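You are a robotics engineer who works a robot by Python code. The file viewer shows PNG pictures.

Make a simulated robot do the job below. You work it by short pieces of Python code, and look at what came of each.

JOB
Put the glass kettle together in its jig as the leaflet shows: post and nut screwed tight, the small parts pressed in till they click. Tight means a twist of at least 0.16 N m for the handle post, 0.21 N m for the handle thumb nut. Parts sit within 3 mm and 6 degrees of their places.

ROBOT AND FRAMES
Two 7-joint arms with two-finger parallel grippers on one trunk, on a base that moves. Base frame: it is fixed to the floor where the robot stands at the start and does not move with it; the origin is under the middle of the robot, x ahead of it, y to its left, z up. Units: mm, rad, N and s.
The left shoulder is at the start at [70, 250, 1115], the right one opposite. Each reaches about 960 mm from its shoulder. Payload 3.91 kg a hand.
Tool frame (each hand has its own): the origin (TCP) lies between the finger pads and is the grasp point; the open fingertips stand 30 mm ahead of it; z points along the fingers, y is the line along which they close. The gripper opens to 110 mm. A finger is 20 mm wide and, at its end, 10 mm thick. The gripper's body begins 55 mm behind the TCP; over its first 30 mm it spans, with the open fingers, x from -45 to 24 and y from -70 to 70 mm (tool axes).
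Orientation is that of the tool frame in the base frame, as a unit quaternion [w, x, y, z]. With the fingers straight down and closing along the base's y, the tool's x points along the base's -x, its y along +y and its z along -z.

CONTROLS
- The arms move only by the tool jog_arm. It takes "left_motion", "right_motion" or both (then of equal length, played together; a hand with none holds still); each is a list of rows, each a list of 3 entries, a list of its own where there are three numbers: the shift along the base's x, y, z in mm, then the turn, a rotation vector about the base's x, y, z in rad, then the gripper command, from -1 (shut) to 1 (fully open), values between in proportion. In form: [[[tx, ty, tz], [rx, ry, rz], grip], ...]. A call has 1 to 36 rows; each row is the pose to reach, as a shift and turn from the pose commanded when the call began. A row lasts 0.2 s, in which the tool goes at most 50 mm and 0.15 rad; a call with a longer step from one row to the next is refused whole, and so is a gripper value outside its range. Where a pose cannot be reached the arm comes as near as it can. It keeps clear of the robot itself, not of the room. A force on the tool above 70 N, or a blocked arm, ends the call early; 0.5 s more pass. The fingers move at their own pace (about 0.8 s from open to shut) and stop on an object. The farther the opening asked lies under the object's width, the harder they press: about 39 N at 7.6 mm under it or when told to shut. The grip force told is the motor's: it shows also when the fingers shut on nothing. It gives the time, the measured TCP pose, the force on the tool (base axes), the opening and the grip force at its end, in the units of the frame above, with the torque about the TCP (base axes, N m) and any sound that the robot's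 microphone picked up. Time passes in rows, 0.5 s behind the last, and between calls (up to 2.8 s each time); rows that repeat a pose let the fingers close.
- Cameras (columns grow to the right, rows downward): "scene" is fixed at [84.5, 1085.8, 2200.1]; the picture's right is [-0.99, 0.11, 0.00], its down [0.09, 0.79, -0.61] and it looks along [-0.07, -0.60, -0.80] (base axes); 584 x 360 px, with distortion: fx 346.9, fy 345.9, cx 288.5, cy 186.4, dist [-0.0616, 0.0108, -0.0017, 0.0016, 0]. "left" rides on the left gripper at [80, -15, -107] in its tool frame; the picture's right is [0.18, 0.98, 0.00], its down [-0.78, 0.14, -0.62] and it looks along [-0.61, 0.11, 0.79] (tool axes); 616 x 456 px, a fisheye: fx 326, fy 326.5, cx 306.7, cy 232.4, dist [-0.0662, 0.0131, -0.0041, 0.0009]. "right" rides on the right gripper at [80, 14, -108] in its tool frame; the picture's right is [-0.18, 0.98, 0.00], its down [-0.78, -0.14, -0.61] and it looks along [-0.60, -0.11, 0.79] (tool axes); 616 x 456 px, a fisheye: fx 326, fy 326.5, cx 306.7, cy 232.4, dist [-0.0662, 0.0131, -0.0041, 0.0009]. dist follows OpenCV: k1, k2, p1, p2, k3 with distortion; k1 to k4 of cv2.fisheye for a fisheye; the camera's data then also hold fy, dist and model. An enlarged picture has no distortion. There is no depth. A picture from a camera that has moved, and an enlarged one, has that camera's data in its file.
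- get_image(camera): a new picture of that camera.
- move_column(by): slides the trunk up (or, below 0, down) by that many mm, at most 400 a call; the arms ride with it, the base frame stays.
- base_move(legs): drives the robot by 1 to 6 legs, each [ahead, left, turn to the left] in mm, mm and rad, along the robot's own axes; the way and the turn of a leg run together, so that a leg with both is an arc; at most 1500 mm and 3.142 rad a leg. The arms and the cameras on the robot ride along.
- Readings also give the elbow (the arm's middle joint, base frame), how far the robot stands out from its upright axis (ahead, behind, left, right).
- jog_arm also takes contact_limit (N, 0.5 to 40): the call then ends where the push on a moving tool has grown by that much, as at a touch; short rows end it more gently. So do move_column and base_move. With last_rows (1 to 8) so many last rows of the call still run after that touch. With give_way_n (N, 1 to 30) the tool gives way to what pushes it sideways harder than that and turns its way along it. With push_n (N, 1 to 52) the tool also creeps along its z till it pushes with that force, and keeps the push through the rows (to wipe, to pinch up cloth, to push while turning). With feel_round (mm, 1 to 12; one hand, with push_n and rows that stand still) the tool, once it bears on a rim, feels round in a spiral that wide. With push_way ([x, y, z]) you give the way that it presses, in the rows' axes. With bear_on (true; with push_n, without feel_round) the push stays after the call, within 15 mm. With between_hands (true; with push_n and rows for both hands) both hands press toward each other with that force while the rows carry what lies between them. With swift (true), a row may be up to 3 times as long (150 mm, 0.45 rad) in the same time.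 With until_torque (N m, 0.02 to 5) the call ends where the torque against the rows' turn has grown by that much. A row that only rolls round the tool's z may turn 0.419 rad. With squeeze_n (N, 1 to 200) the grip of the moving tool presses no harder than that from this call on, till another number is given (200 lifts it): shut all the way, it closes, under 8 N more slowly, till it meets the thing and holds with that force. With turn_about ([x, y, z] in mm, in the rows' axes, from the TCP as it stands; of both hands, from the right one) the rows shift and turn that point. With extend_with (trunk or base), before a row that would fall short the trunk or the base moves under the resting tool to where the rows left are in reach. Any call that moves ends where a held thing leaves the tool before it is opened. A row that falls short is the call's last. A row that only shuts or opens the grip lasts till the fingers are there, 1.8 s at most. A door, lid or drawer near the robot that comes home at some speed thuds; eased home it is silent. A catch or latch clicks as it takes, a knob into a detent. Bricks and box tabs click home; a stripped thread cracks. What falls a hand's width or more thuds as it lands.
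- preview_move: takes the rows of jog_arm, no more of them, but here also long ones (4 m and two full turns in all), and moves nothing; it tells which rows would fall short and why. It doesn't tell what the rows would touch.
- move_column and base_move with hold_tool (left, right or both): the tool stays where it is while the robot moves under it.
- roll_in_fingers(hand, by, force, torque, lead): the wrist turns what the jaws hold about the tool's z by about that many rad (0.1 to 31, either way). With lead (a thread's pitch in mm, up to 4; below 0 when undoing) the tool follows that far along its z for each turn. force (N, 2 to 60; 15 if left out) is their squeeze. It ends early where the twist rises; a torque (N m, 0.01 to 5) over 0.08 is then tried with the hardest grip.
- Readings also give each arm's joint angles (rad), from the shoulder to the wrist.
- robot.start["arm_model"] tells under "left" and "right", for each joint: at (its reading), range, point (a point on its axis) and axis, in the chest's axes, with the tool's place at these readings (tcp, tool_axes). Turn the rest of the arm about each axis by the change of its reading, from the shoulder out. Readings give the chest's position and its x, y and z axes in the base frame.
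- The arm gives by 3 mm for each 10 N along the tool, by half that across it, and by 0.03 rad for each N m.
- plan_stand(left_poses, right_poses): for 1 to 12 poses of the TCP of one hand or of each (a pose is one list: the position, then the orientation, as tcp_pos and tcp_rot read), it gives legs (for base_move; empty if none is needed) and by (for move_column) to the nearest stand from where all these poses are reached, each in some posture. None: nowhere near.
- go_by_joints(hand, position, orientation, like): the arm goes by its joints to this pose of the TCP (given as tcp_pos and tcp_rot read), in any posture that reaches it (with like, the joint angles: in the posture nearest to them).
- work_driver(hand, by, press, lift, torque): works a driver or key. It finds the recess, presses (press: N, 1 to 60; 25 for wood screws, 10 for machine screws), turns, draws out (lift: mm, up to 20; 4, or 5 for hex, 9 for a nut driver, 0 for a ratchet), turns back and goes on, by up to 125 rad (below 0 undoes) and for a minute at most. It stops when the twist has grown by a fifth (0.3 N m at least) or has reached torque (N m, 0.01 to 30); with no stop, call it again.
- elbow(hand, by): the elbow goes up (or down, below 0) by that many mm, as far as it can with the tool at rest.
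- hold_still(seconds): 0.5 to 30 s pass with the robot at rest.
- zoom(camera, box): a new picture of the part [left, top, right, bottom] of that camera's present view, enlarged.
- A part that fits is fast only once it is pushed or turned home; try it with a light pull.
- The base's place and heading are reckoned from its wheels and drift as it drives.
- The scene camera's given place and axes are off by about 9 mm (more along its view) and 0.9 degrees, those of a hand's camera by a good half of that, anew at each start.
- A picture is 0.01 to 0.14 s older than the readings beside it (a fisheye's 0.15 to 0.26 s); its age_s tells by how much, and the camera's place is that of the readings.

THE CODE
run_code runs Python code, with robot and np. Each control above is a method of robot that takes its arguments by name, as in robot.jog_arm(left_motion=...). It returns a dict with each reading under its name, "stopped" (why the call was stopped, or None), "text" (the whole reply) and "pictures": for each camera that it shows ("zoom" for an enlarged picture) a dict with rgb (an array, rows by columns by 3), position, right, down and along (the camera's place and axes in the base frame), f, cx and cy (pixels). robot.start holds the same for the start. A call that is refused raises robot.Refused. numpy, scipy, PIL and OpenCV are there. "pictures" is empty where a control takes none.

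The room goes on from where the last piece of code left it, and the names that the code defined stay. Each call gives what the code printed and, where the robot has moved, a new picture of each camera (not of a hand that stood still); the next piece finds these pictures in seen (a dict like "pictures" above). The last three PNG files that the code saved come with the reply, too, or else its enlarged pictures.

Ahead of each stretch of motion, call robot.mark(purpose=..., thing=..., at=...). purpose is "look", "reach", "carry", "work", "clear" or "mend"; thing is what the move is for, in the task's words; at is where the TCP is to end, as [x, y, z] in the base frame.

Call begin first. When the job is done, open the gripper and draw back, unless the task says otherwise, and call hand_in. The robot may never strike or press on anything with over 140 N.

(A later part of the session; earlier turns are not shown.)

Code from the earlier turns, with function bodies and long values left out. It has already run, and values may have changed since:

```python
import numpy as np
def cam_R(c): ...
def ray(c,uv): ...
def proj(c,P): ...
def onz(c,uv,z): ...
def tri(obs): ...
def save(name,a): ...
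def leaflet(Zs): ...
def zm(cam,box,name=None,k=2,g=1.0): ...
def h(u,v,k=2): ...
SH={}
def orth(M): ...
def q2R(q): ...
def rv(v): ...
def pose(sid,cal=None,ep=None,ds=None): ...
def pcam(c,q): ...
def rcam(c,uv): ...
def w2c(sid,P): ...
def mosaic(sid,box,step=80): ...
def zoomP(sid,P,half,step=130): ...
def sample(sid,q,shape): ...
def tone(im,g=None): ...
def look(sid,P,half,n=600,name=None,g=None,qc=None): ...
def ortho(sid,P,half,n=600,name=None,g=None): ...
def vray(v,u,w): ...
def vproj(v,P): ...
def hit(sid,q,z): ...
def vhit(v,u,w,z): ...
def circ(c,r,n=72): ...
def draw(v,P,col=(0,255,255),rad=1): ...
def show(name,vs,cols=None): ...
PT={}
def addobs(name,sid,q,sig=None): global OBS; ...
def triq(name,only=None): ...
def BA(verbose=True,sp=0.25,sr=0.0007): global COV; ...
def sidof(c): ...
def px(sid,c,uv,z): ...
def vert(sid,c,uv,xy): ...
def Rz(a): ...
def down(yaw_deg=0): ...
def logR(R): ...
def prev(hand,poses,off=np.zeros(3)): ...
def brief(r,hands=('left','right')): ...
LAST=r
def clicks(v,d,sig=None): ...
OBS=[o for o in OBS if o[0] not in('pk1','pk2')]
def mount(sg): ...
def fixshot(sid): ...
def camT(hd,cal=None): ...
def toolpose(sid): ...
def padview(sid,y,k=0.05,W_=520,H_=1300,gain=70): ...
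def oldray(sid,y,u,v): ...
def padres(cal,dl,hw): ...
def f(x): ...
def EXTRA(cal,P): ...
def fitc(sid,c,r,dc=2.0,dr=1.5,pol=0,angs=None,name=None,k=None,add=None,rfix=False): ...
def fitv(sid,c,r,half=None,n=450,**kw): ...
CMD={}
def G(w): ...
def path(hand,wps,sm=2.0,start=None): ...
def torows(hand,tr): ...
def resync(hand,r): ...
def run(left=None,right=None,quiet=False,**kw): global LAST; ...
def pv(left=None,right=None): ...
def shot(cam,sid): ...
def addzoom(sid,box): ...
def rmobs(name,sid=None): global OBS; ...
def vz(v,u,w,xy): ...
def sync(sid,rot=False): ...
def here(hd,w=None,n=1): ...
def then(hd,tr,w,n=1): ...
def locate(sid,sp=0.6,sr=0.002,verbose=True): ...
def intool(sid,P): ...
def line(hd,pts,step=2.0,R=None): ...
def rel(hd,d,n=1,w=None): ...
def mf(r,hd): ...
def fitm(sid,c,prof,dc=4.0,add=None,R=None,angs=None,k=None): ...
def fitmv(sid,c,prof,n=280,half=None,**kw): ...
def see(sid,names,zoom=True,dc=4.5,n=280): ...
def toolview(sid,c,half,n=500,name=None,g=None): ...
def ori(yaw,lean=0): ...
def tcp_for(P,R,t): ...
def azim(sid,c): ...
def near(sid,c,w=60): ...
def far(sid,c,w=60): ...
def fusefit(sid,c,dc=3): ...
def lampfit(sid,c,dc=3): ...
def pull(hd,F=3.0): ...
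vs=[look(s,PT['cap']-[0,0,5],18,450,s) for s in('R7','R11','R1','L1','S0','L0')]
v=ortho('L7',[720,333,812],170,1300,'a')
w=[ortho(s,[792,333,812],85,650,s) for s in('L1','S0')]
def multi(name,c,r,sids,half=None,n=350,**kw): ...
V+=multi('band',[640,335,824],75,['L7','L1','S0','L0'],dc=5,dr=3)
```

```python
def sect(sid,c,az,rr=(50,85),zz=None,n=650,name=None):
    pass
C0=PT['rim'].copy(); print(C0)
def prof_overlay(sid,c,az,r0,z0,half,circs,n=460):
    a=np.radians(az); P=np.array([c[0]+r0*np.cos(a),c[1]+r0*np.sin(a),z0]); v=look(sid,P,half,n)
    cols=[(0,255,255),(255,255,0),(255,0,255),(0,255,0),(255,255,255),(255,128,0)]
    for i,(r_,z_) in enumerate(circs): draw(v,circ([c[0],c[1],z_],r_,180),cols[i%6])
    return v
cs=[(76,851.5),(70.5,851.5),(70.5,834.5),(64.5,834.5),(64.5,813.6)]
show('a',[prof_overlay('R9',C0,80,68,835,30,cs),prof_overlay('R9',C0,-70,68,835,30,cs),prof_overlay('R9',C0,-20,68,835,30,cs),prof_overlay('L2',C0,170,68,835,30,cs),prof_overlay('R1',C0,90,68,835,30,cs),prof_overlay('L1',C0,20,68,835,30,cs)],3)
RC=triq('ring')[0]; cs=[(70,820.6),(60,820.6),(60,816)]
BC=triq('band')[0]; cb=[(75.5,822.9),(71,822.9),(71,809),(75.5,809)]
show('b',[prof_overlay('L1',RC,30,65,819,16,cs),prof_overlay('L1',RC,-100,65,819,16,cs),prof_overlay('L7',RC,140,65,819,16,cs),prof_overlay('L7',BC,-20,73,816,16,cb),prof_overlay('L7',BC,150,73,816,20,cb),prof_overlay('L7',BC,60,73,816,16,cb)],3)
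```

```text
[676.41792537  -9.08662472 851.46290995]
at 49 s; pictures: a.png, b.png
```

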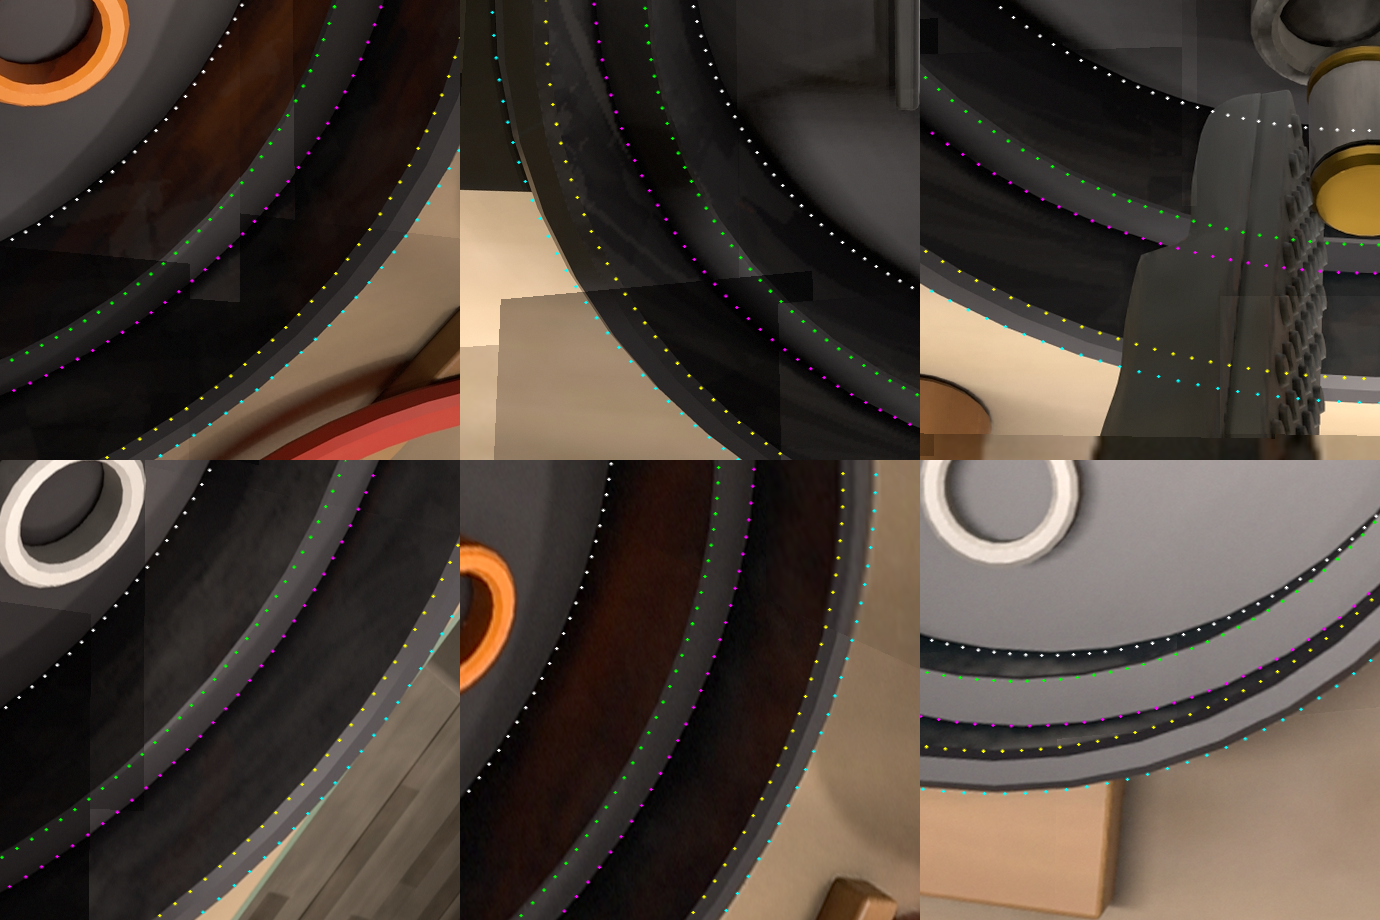

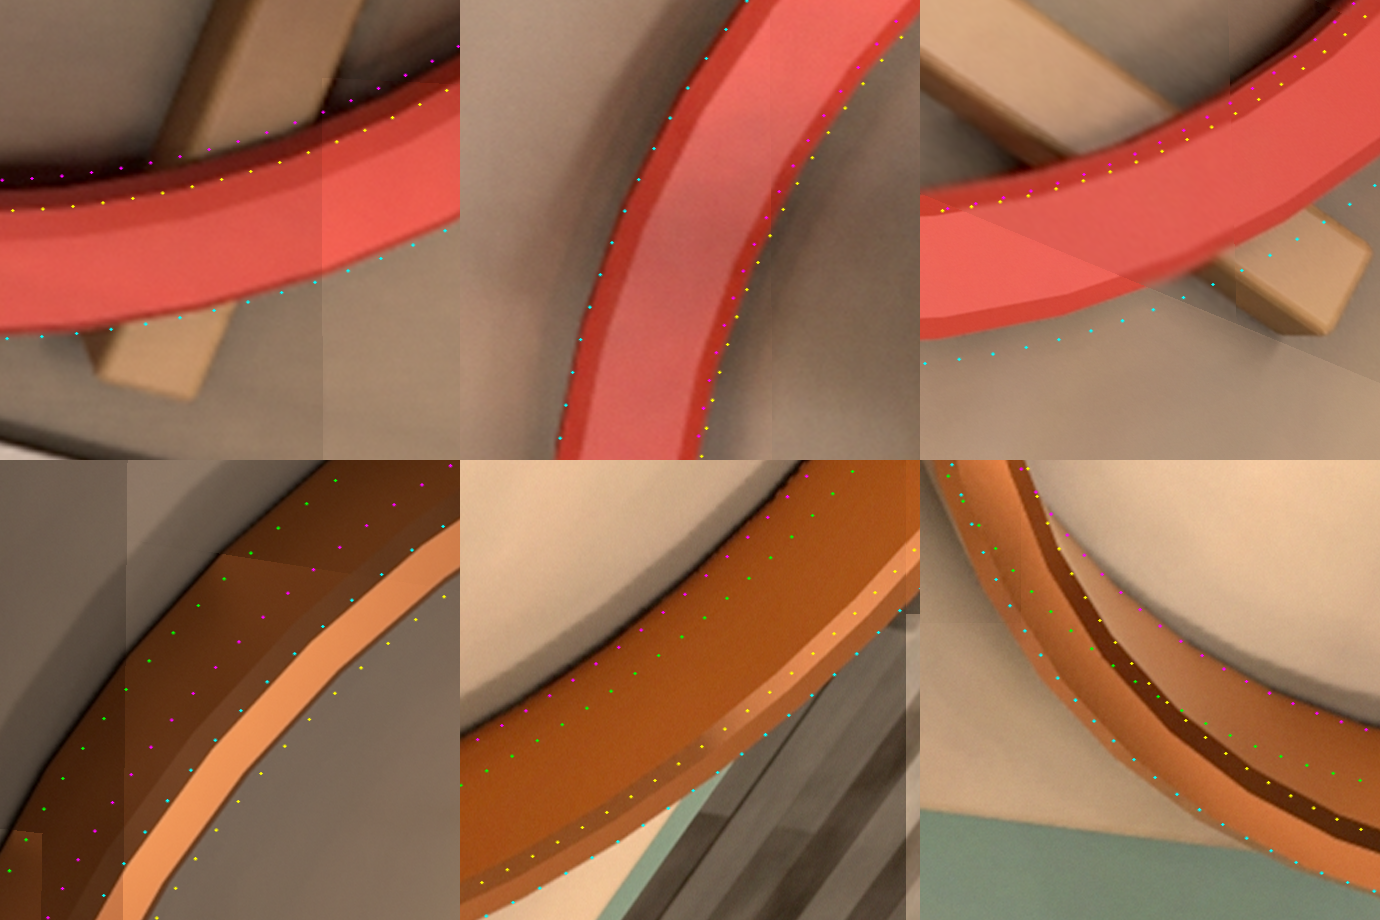

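```python
robot.mark(purpose='clear',thing='orange lamp',at=[677,31,853])
r=run(right=rel('right',[0,0,-1.4],1,22),quiet=True)
sync('R14'); sync('L7')
RC_=ori(-10); gC=tcp_for([951.5,-365.5,812.5],RC_,[0,0,30])
robot.mark(purpose='reach',thing='red switch cap (right hand) and heater plate (left hand)',at=gC.round(0).tolist())
p=CMD['right']['p']
tr=path('right',[(p+[0,0,62],None,None,28),([700,-255,925],ori(-50),30,46),(gC+[-8,2,72],RC_,30,46),(gC+[0,0,42],None,None,20)])
tl=here('left',None,len(tr)-7)+path('left',[([792.05,331.6,845.5],None,28,14)])
if pv(tl,tr):
    r=run(tl,tr); shot('right','R15'); shot('left','L8')
    mosaic('R15',[270,110,350,190],80); mosaic('R15',[380,0,616,290],80); zoomP('L8',[792,332,812],56)
    v=fitv('L8',[792,331.6,812],50,n=600,dr=.6,dc=3); print(intool('L8',v['C']))
    b=look('R15',PT['cap']-[0,0,6],18,600,'a'); draw(b,circ(PT['cap'],7.5,24)); draw(b,circ([*PT['cap'][:2],809.5],8.8,24),(255,255,0))
    show('a',[v,b])
```

```text
preview 18 rows: every row is in reach
left rows 18 meas-cmd [-1.6 -2.5 -0.7] [ 0.0041 -0.0043 -0.0028]
right rows 18 meas-cmd [-0.2 -1.4  1.3] [ 0.008  -0.0007 -0.0037]
t=54.0 stopped=None
 left p=[790.4 329.1 844.8] F=[-0.2 -0.3  0. ] M=[0.01 0.02 0.04] w=28.2 gf=0.0
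 right p=[ 951.3 -366.9  885.8] F=[ 0.2 -0.3  0.1] M=[-0.01 -0.01  0.02] w=29.7 gf=0.1
  >> left joints allow a turn about the tool's z of: [2.094, -3.84] | right joints allow a turn about the tool's z of: [5.76, -0.175]
L8 [790.73 331.37 812.  ] r 50.34
[-2.22578975 -0.30656006 32.92104228]
at 54 s; pictures: scene, right, left, a.png
```

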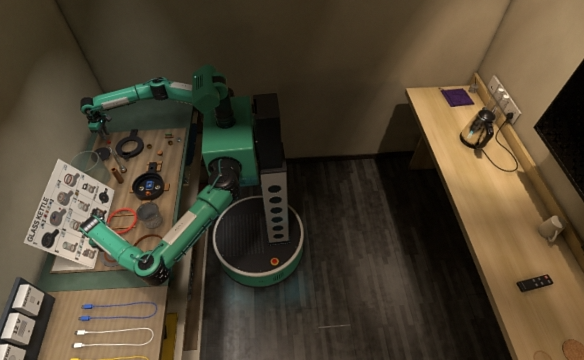

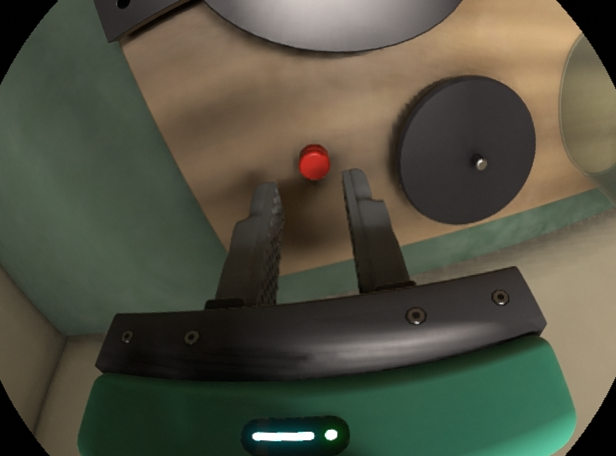

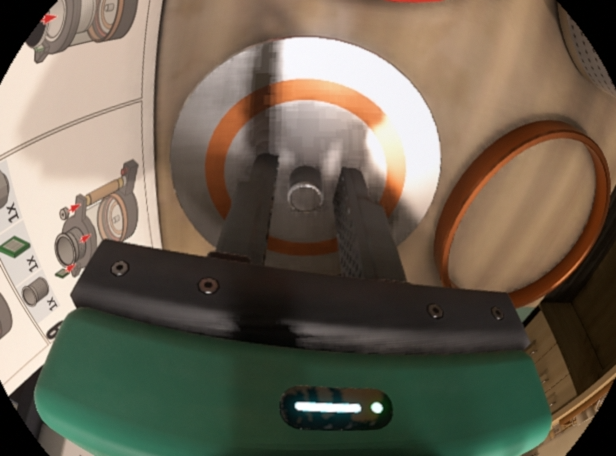

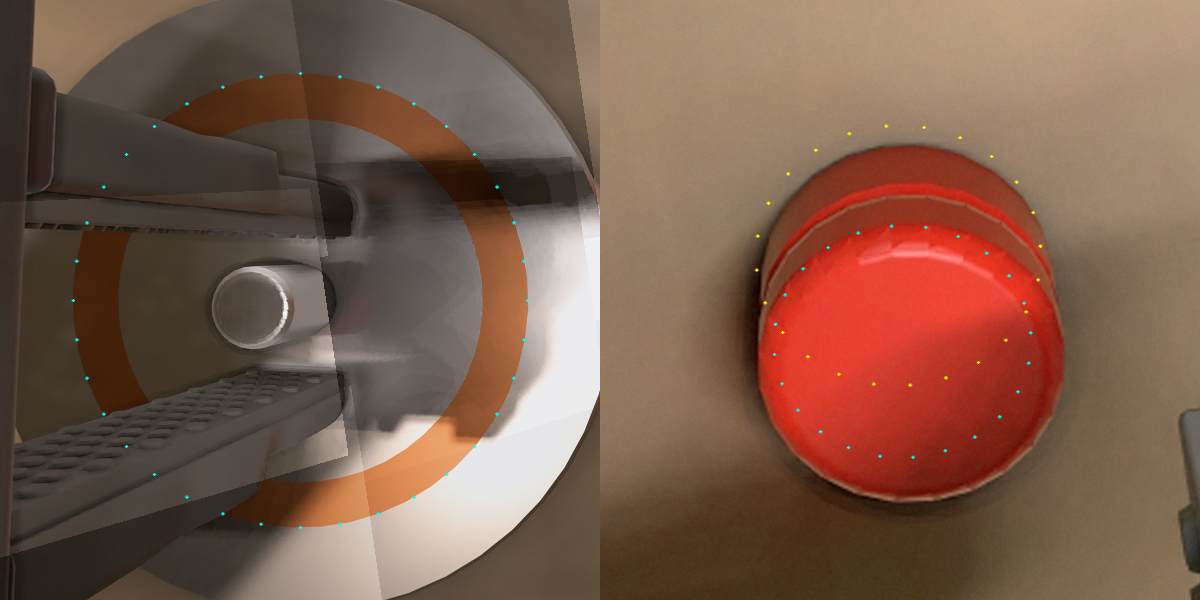

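```python
show('a',[ortho(s,[972,-268,822],70,460,s) for s in('R15','R11','R7','L1','S0','R1')],3)
show('b',[look('R7',[972,-268,818],60,700,'l7'),look('R11',[972,-268,818],60,700,'l11')])
```

```text
at 54 s; pictures: a.png, b.png
```

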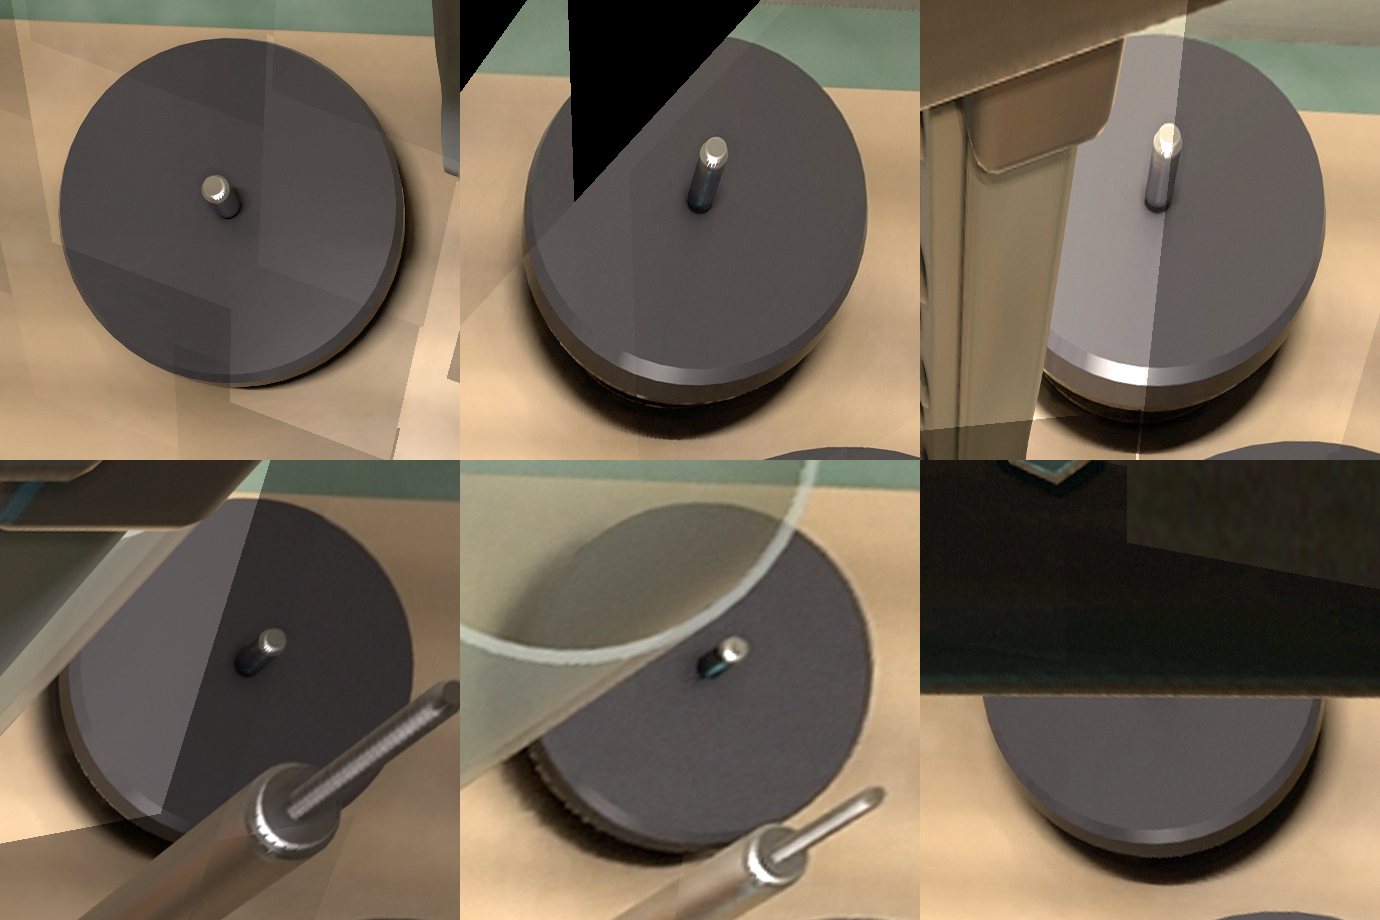

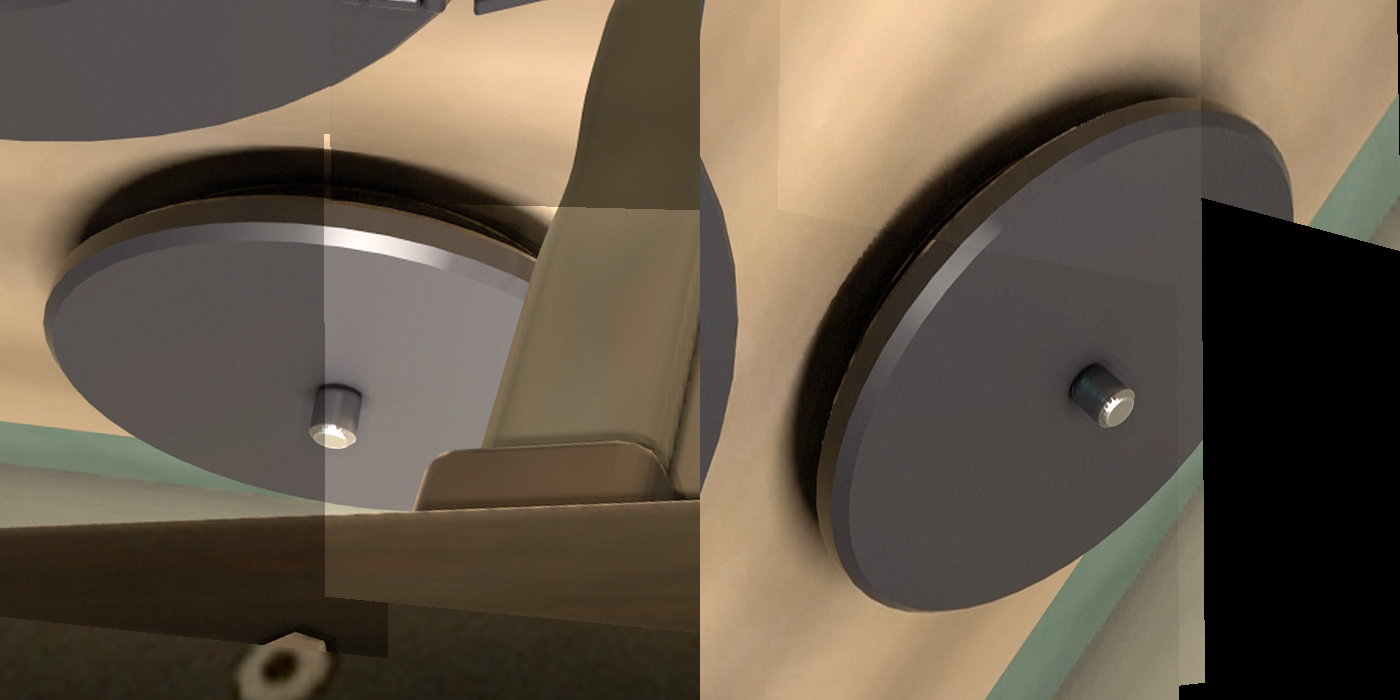

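```python
ov={s:ortho(s,[972,-268,822],70,460) for s in('R15','R11','R7','L1','S0')}
for s,uv in dict(R15=(216,187),R11=(255,149),R7=(248,136),L1=(272,180),S0=(274,189)).items(): addobs('lidstud',s,vray(ov[s],*uv),0.001 if s!='S0' else 0.0004)
for s,uv in dict(R15=(228,205),R11=(241,200),R7=(238,199),L1=(248,204),S0=(250,206)).items(): addobs('lid',s,vray(ov[s],*uv),0.001 if s!='S0' else 0.0004)
print(triq('lidstud'),triq('lid'))
LID=triq('lid')[0]
V=multi('lid',LID,49.7,['R15','R11','R7','L1','S0','R1'],dc=3,dr=1.2,n=280)
rmobs('cap','L0')
V+=multi('cap',PT['cap']-[0,0,1],9,['R15','R11','R7','R1','L1'],dc=3,dr=.5,n=280)
show('a',V,5)
```

```text
(array([ 976.99222528, -269.52449683,  833.45702963]), {'R15': 0.59, 'R11': 0.39, 'R7': 0.69, 'L1': 0.48, 'S0': 0.39}) (array([ 976.63383275, -269.7494343 ,  825.41912209]), {'R15': 0.96, 'R11': 0.67, 'R7': 1.01, 'L1': 0.48, 'S0': 0.7})
lid [ 976.27 -269.3   825.13] r [50.16, 49.97, 49.39, 50.3, 51.29, 50.05] {'R15': 1.04, 'R11': 0.43, 'R7': 0.94, 'L1': 0.73, 'S0': 0.36, 'R1': 0.37}
cap [ 952.43 -366.01  821.45] r [9.05, 8.97, 8.95, 8.87, 8.89] {'S0': 0.85, 'S1': 1.07, 'R15': 1.24, 'R11': 0.46, 'R7': 1.08, 'R1': 0.45, 'L1': 0.79}
at 54 s; pictures: a.png
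```

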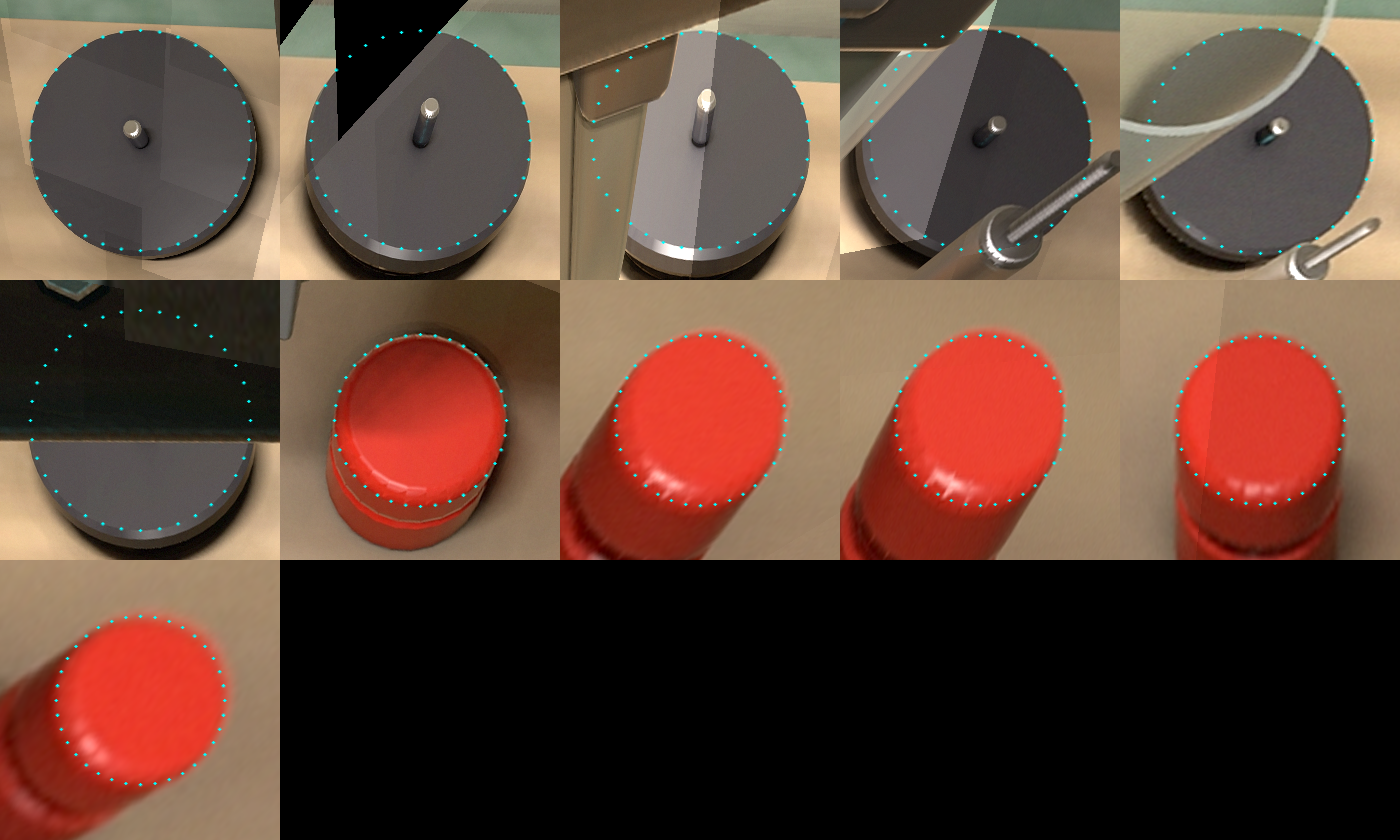

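```python
rmobs('lid','S0'); rmobs('cap','S0'); rmobs('cap','S1')
q=[o for o in OBS if o[0]=='cap' and o[1]=='R15'][0][2]; CP=hit('R15',q,822.0); print(CP)
sync('R15'); sync('L8')
gC=tcp_for([*CP[:2],813.0],RC_,[0,0,30])
r=run(right=path('right',[(gC,None,None,15)]))
r=run(here('left',0),here('right',0))
shot('right','R16'); shot('left','L9'); zoomP('R16',CP-[0,0,6],17); mosaic('R16',[400,60,600,290],100); zoomP('L9',[791,331.5,812],56)
v=fitv('L9',[791,331.5,812.9],50,n=450,dr=.6,dc=3); print('plate',intool('L9',v['C']))
w=fitv('R16',[976.5,-269,825.5],50,n=450,dr=1.2,dc=3)
def capfit(sid,c,dc=3): return fitmv(sid,c,[(9,0,0,far(sid,c,70)+near(sid,c,50)),(9,-12,0,near(sid,c,60))],n=450,half=20,dc=dc)
u=capfit('R16',CP); print(u['C'],intool('R16',u['C']))
show('a',[v,w,u])
```

```text
[ 953.44093533 -365.53091564  822.        ]
right rows 5 meas-cmd [ 1.1  0.4 -0.2] [ 0.008  -0.0007 -0.0037]
t=55.4 stopped=None
 right p=[ 954.5 -365.1  842.8] F=[0.4 0.4 0. ] M=[ 0.01  0.01 -0.03] w=29.7 gf=0.0
  >> right joints allow a turn about the tool's z of: [5.76, -0.175]
left rows 1 meas-cmd [-0.   0.2 -0. ] [ 0.0041 -0.0043 -0.0028]
right rows 1 meas-cmd [ 1.4  0.6 -0.2] [ 0.0081  0.0013 -0.0037]
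t=56.4 stopped=None
 left p=[790.4 329.3 844.9] F=[0.2 0.2 0.2] M=[ 0.12 -0.03  0.07] w=15.0 gf=38.9
 right p=[ 954.8 -364.9  842.8] F=[1.  0.  0.6] M=[ 0.   -0.02  0.  ] w=16.5 gf=39.2
  >> left joints allow a turn about the tool's z of: [2.094, -3.84] | right joints allow a turn about the tool's z of: [5.76, -0.175]
L9 [790.34 330.92 812.9 ] r 49.97
plate [-1.58423492  0.00644469 32.11490714]
R16 [ 976.49 -270.01  825.5 ] r 49.84
[ 953.14401217 -365.14878384  822.        ] [ 0.84320355  0.05835409 19.36195494]
at 56 s; pictures: scene, right, left, a.png
```

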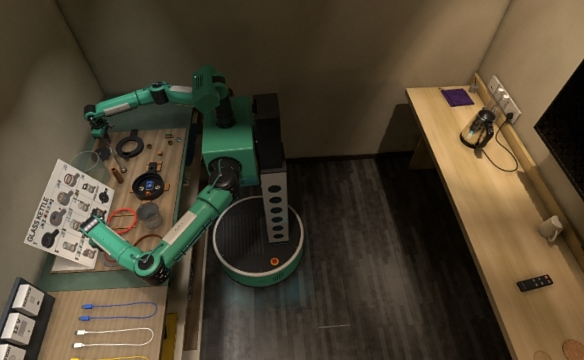

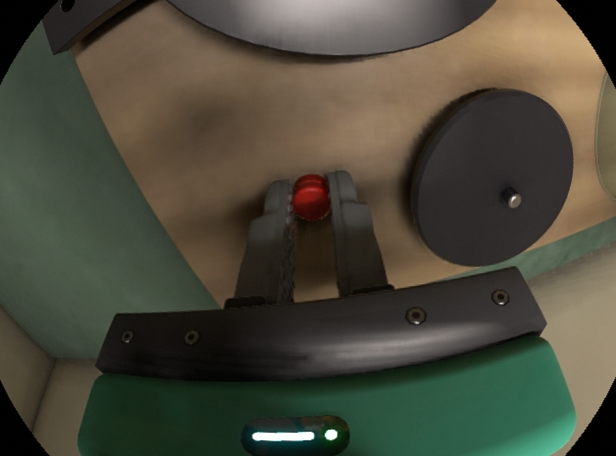

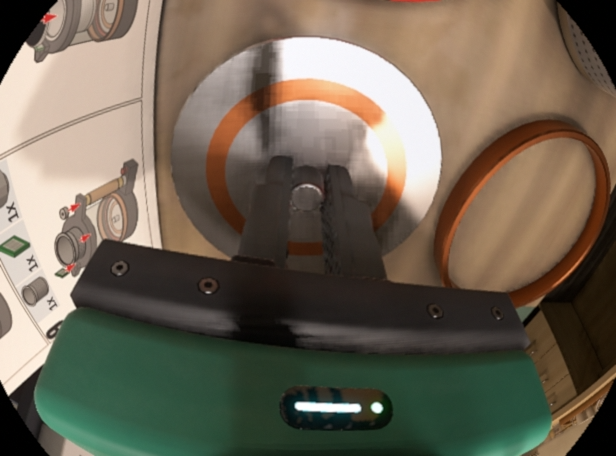

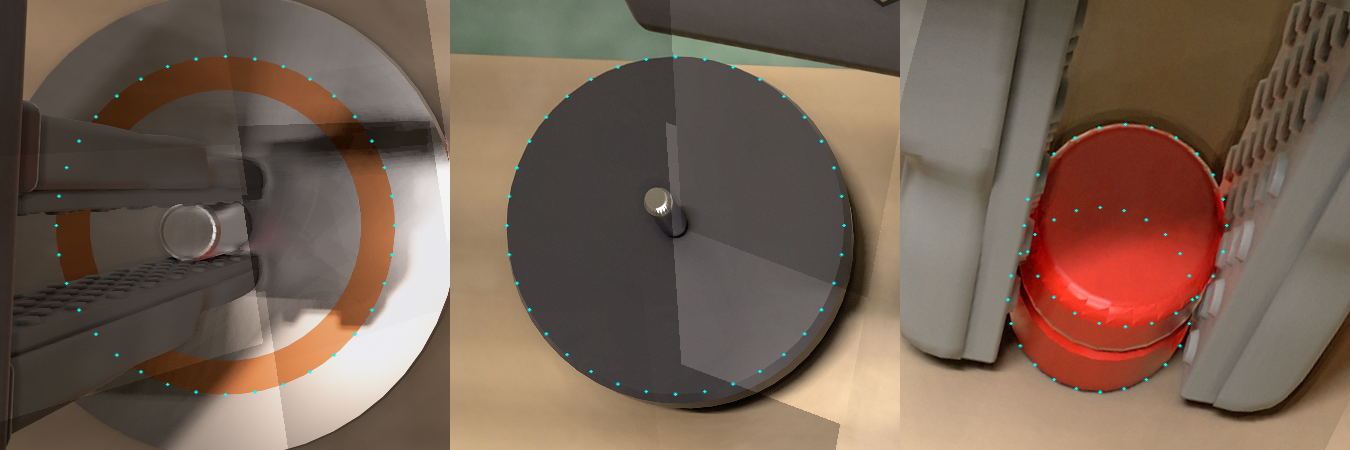

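```python
HPL=np.array([-1.58,0.0,32.1]); AXP=toolpose('L9')[1].T@np.array([0,0,-1.])
p,R=toolpose('R16'); HC=np.array([0.3,-0.04,20.3]); AX=R.T@np.array([0,0,-1.]); HB=HC+12.7*AX
vs=[]
for s in('R1','R2','L1','L0'):
    v=ortho(s,[671,-140,838.6],30,450); draw(v,circ([670.1,-151.2,838.6],3.5,18)); draw(v,circ([670.1,-151.2,843.7],3.5,18),(255,255,0)); draw(v,circ(PT['hole'],7.65,24)); vs.append(v)
show('a',vs,2)
sync('R16'); sync('L9')
hov=tcp_for([670.1,-151.2,850.5],RC_,HB); print(hov)
robot.mark(purpose='carry',thing='red switch cap to its peg on the handle foot (left hand lifts the heater plate)',at=(hov-[0,0,12]).round(0).tolist())
p=CMD['right']['p']
tr=path('right',[(p+[-4,0,62],None,None,28),([720,-290,915],None,None,46),([hov[0],hov[1]-3,910],None,None,40),(hov,None,None,18)])
tl=path('left',[([788,327,900],None,None,18),([775,215,935],None,None,18)])
if pv(tl,tr):
    r=run(tl,tr); shot('right','R17'); shot('left','L10')
```

```text
[ 670.37128919 -151.12267836  883.49964285]
preview 15 rows: every row is in reach
left rows 15 meas-cmd [ 2.   1.8 -1.2] [ 0.0042 -0.0015 -0.0028]
right rows 15 meas-cmd [-0.1  1.8  1.3] [ 0.0081  0.0013 -0.0037]
t=59.8 stopped=None
 left p=[777.  216.8 933.8] F=[ 0.1  0.4 -2.2] M=[-0.03 -0.01  0.02] w=15.0 gf=38.8
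 right p=[ 670.3 -149.3  884.8] F=[-0.3 -0.1  0.7] M=[ 0.    0.02 -0.04] w=16.5 gf=39.0
  >> left joints allow a turn about the tool's z of: [2.269, -3.665] | right joints allow a turn about the tool's z of: [4.712, -1.222]
at 60 s; pictures: scene, right, left, a.png
```

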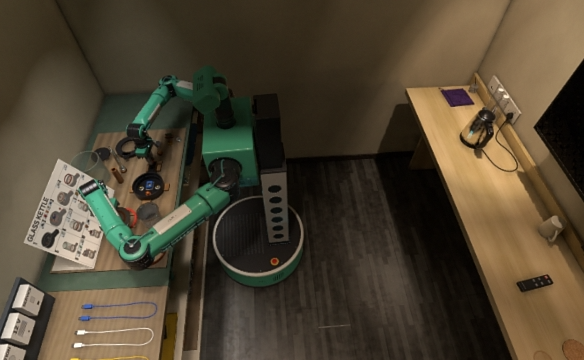

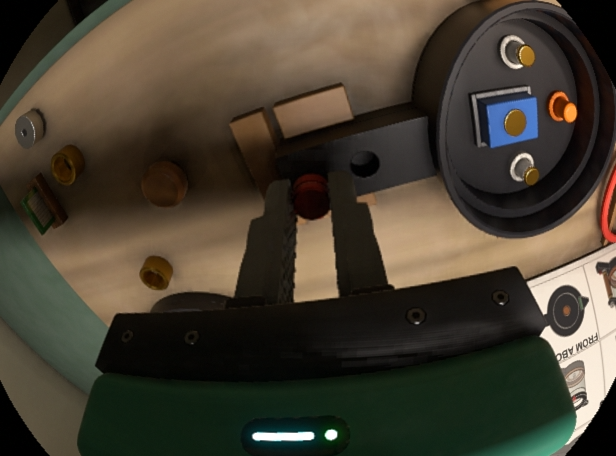

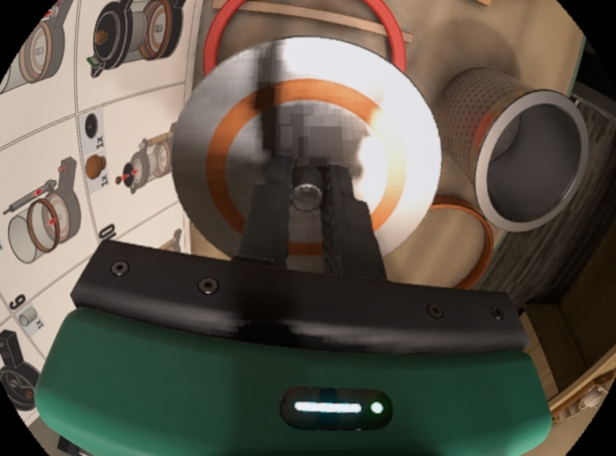

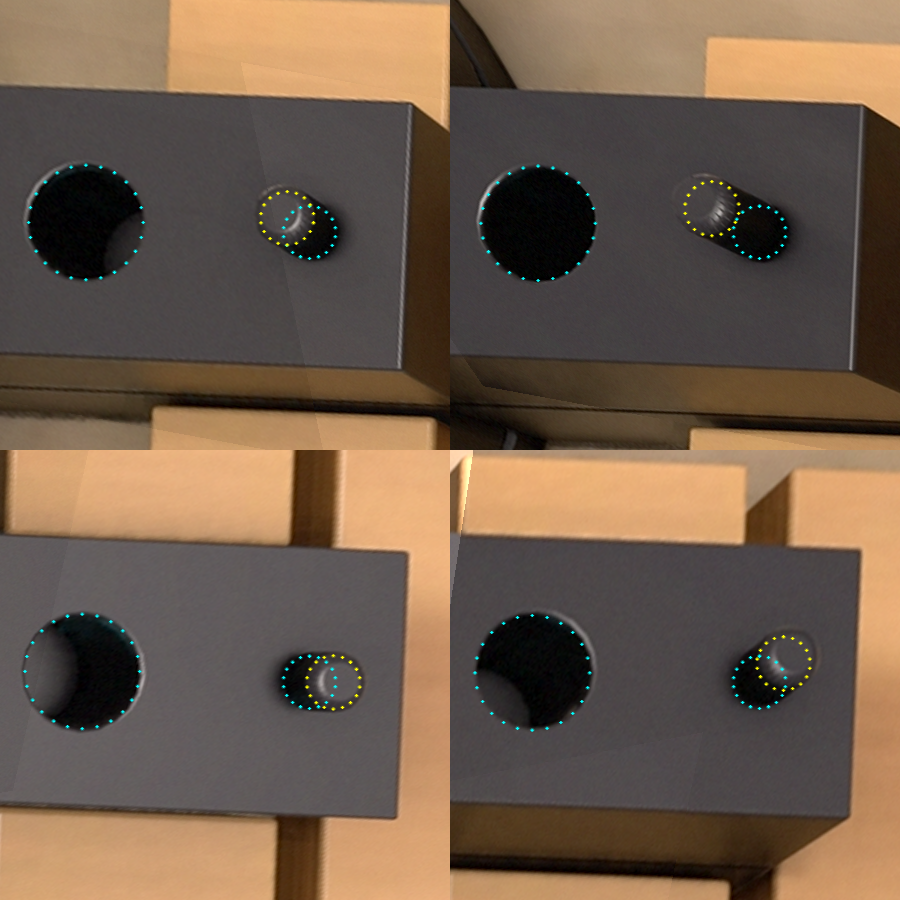

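```python
PT['peg']=np.array([670.3,-151.1,844.6])
V=see('R17',['hole','thermoS','fuseAS','fuseBS','ferB']); rmobs('ferB','R17'); locate('R17',sp=3.0)
V=see('R17',['hole','thermoS','fuseAS','fuseBS'],zoom=False,dc=1.5); locate('R17',sp=3.0)
p,R=toolpose('R17'); bot=p+R@HB; zoomP('R17',bot,28); e=PT['peg']-bot+(V[0]['C']-PT['hole']); print('bottom',bot.round(2),'err',e.round(2),'axis',(R@AX).round(4))
show('a',V,4)
v=ortho('R17',[671,-140,838.6],32,700); draw(v,circ([670.3,-151.1,838.6],4,18)); draw(v,circ(PT['hole'],7.65,24)); draw(v,circ(bot+[0,0,.7],9,36),(255,255,0)); show('b',[v])
```

```text
hole [1.34 0.04 0.  ]  thermoS [ 0.11 -0.68  0.  ]  fuseAS [-0.21 -1.69  0.  ]  fuseBS [-0.66 -0.36  0.  ]  ferB [1.15 1.06 0.  ]
R17 ds [-1.2833  0.1116  0.9725  0.0033  0.001  -0.0082] {'hole': 0.36, 'thermoS': 0.12, 'fuseAS': 0.45, 'fuseBS': 0.26} tool [ 668.85 -150.04  885.36] tilt [ 0.0099  0.004  -0.0095]
  hole [0.39 0.05 0.  ]  thermoS [0.12 0.07 0.  ]  fuseAS [-0.45 -0.51  0.  ]  fuseBS [-0.27  0.15  0.  ]
R17 ds [-1.2646  0.1161  1.0247  0.0034  0.0011 -0.0084] {'hole': 0.37, 'thermoS': 0.16, 'fuseAS': 0.5, 'fuseBS': 0.27} tool [ 668.85 -150.04  885.4 ] tilt [ 0.01    0.0041 -0.0098]
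bottom [ 668.44 -149.79  852.4 ] err [ 2.25 -1.26 -7.8 ] axis [-0.0017  0.0029 -1.    ]
at 60 s; pictures: a.png, b.png
```

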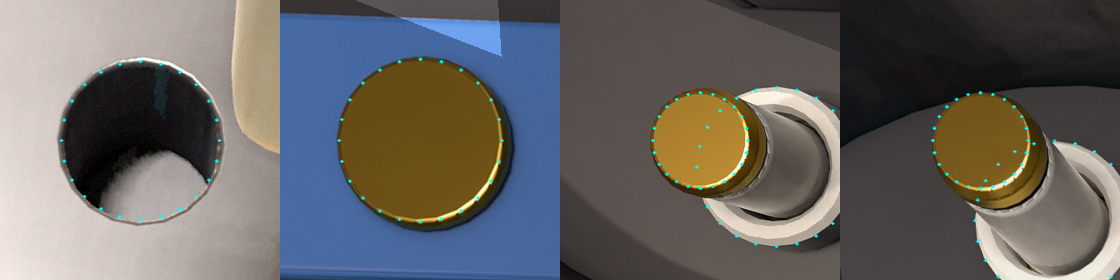

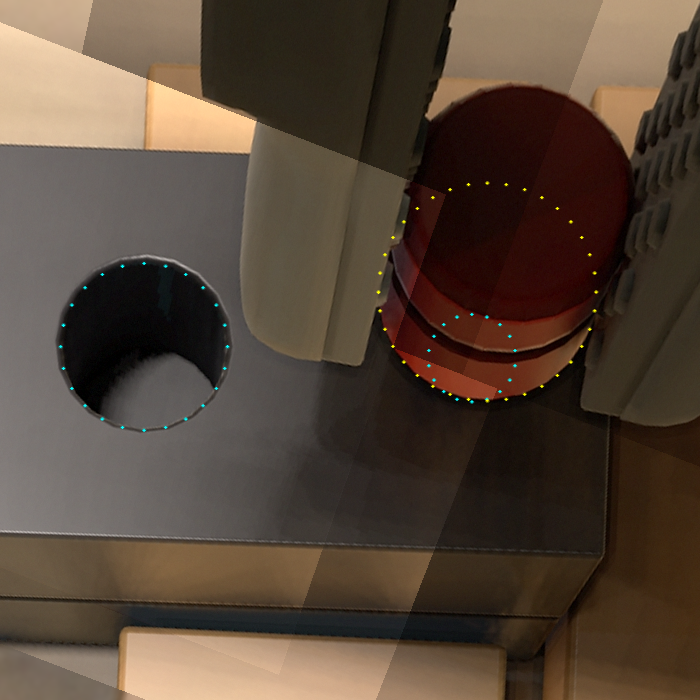

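```python
sync('R17')
robot.mark(purpose='work',thing='red switch cap: press onto its peg',at=[671,-151,871.6])
p=CMD['right']['p']; t=p+[2.2,-1.1,0]
r=run(right=line('right',[t-[0,0,3],t-[0,0,13.8+3.5]],2.0),contact_limit=8)
if 'snap' in r['text']: fz=pull('right')
shot('right','R18'); V=see('R18',['hole','thermoS','fuseAS','fuseBS']); locate('R18',sp=3.0,sr=0.006)
p,R=toolpose('R18'); bot=p+R@HB; zoomP('R18',bot,28); print('bottom',bot.round(2))
v=ortho('R18',[671,-140,838.6],32,700); draw(v,circ([670.3,-151.1,839.3],9,36)); draw(v,circ(PT['hole'],7.65,24)); show('b',[v])
```

```text
right rows 10 meas-cmd [ 1.9 -1.1  3.3] [ 0.0043  0.0036 -0.0037]
t=62.4 stopped=stopped in row 10 (right hand): the force on the tool changed by as much as was asked; the commanded pose now lies on the row's line, as far along as the tool got
 right p=[ 672.9 -152.2  871.4] F=[ 0.9 -0.4 -2.3] M=[-0.06  0.01 -0.01] w=16.5 gf=38.9
  >> right joints allow a turn about the tool's z of: [4.712, -1.222] | heard: snap | stopped in row 10 (right hand): the force on the tool changed by as much as was asked; the commanded pose now lies on the row's line, as far along as the tool got
pull 0.8 mm: mean force [-0.44, 1.11, -2.29] stopped None []
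  hole [ 1.   -0.48  0.  ]  thermoS [-0.21 -0.85  0.  ]  fuseAS [-0.69 -1.82  0.  ]  fuseBS [-0.82 -0.68  0.  ]
R18 ds [-0.6247  0.3616  0.1449  0.007   0.0027 -0.0106] {'hole': 0.06, 'thermoS': 0.21, 'fuseAS': 0.22, 'fuseBS': 0.08} tool [ 670.66 -151.59  871.36] tilt [ 0.0099  0.0018 -0.0067]
bottom [ 670.21 -151.2   838.37]
at 63 s; pictures: scene, right, b.png
```

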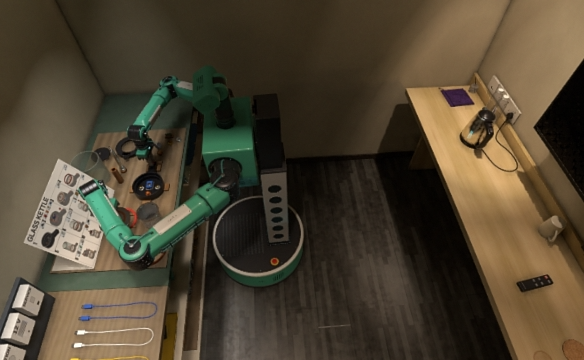

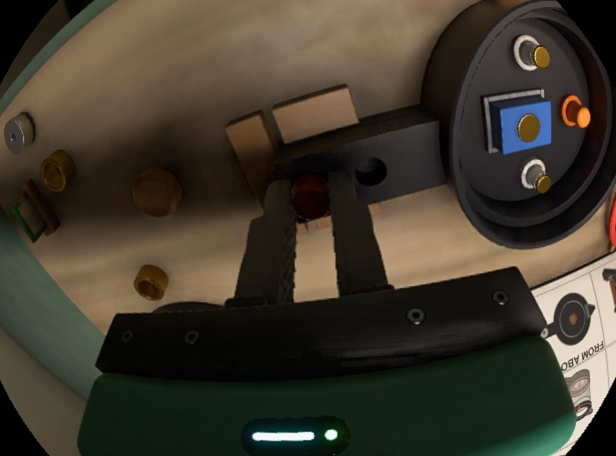

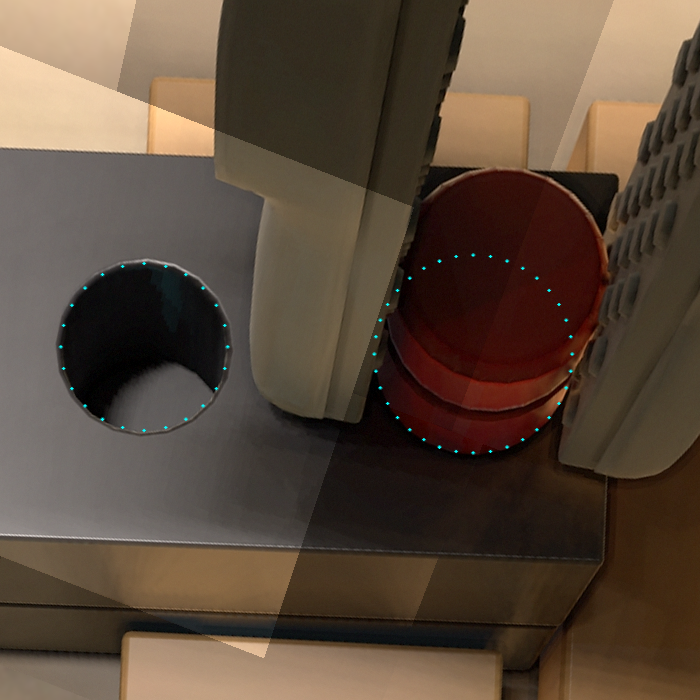

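```python
shot('scene','S4'); mosaic('S4',[60,130,130,200],70)
show('a',[ortho('S4',[958,-108,942],95,700,'g1'),ortho('S4',[958,-108,809],95,700,'g2'),ortho('R7',[958,-108,809],95,700,'g3'),ortho('R15',[958,-108,809],95,700,'g4')],2)
```

```text
at 63 s; pictures: a.png
```

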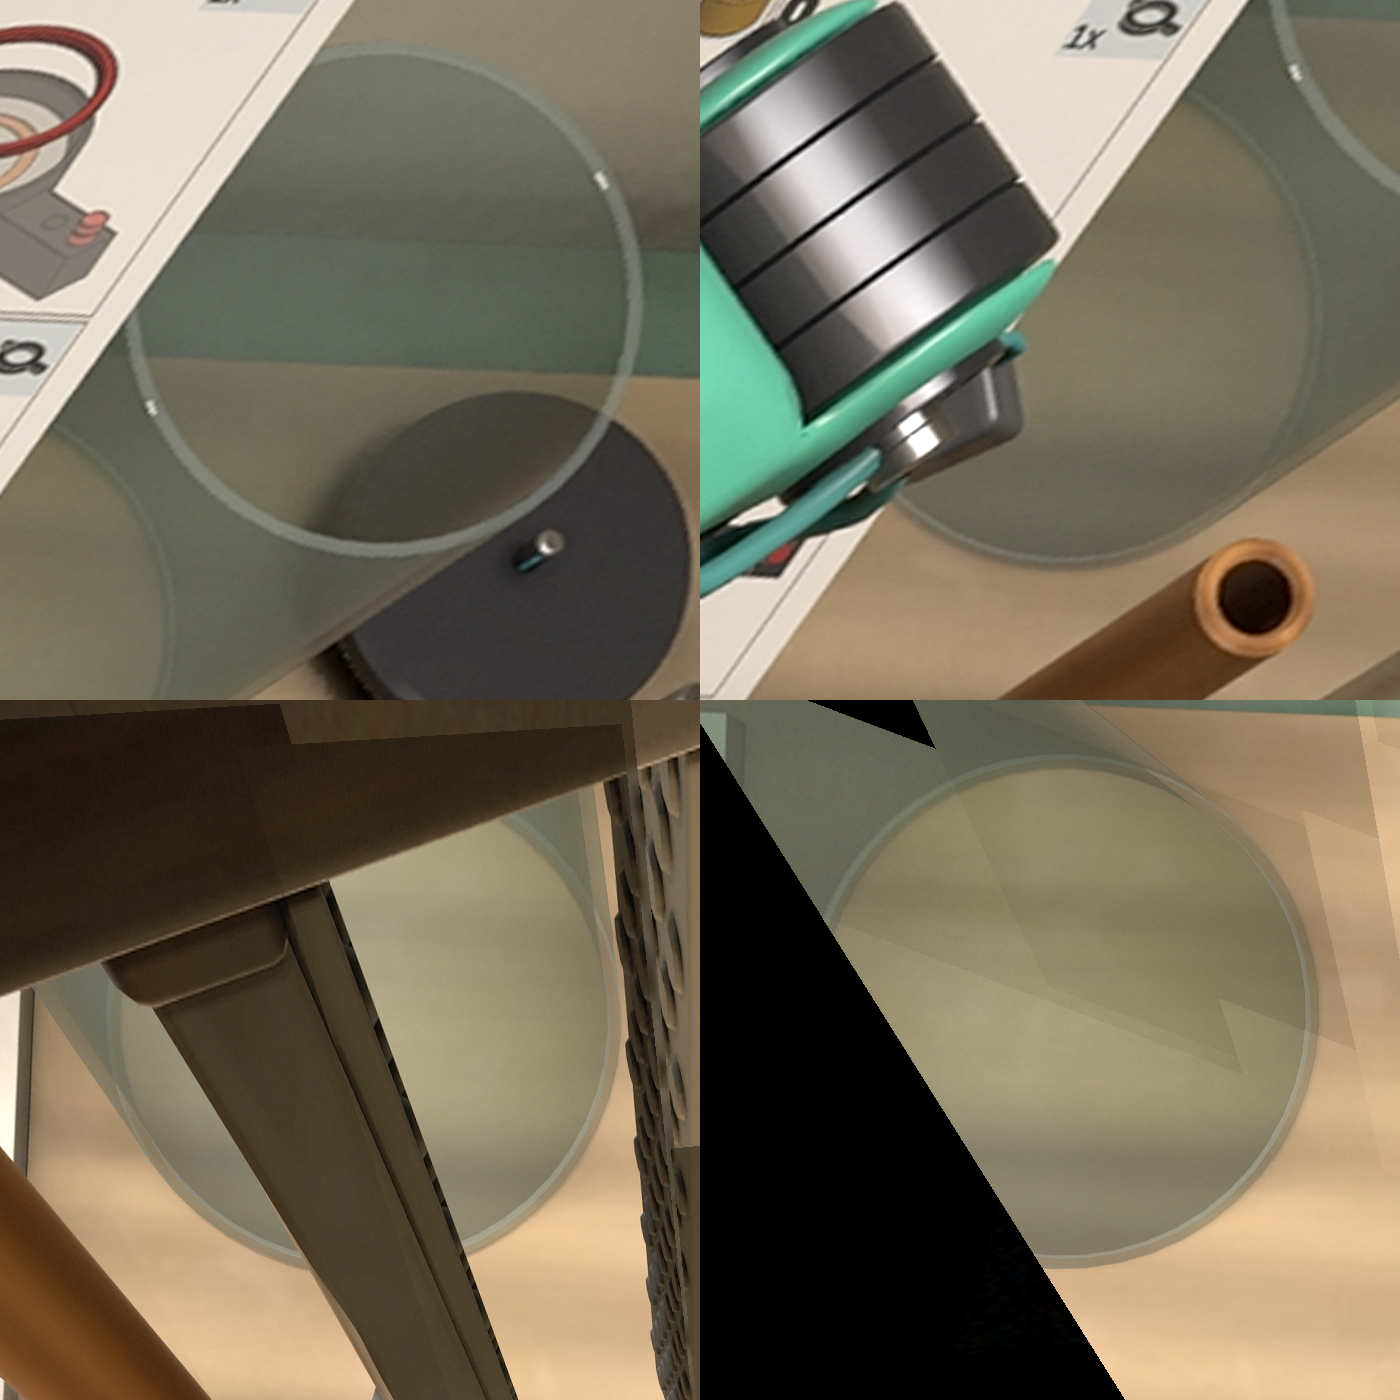

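```python
robot.mark(purpose='clear',thing='red switch cap',at=[671,-151,872])
r=run(right=rel('right',[0,0,-1.0],1,28),quiet=True)
sync('R18')
GL=np.array([968.6,-111.0,948]); RG=ori(-20); ug=np.array([np.cos(np.radians(-110)),np.sin(np.radians(-110)),0])
gG=GL+67.7*ug+[0,0,-10]
RP=CMD['left']['R']; hovP=tcp_for([676.4,-9.1,861.5],RP,HPL); print(gG,hovP)
robot.mark(purpose='carry',thing='heater plate into the base (right hand goes on to the glass)',at=(hovP-[0,0,24]).round(0).tolist())
p=CMD['right']['p']
tr=path('right',[(p+[0,-2,40],None,None,28),([725,-205,1045],RG,34,46),([gG[0]-5,gG[1]-3,1045],None,None,46),(gG+[0,0,62],None,None,22)])
tl=here('left',None,4)+path('left',[([hovP[0]+3,hovP[1]+8,930],None,None,36),(hovP,None,None,16)])
if pv(tl,tr):
    r=run(tl,tr); shot('right','R19'); shot('left','L11')
```

```text
[ 945.4452363  -174.61719043  938.        ] [676.51899058 -10.68235625 893.59966339]
preview 15 rows: every row is in reach
left rows 15 meas-cmd [0.9 1.6 0. ] [ 0.0042 -0.0015 -0.0028]
right rows 15 meas-cmd [ 3.1 -0.3  0.4] [ 0.0013 -0.0043  0.0053]
t=67.5 stopped=None
 left p=[677.4  -9.1 893.6] F=[-0.1  0.  -2.3] M=[ 0.01 -0.03  0.05] w=15.0 gf=39.2
 right p=[ 948.5 -174.9 1000.4] F=[-1.2  0.  -0.2] M=[ 0.02  0.01 -0.01] w=33.3 gf=0.1
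  >> left joints allow a turn about the tool's z of: [2.793, -3.142] | right joints allow a turn about the tool's z of: [5.236, -0.698]
at 68 s; pictures: scene, right, left
```

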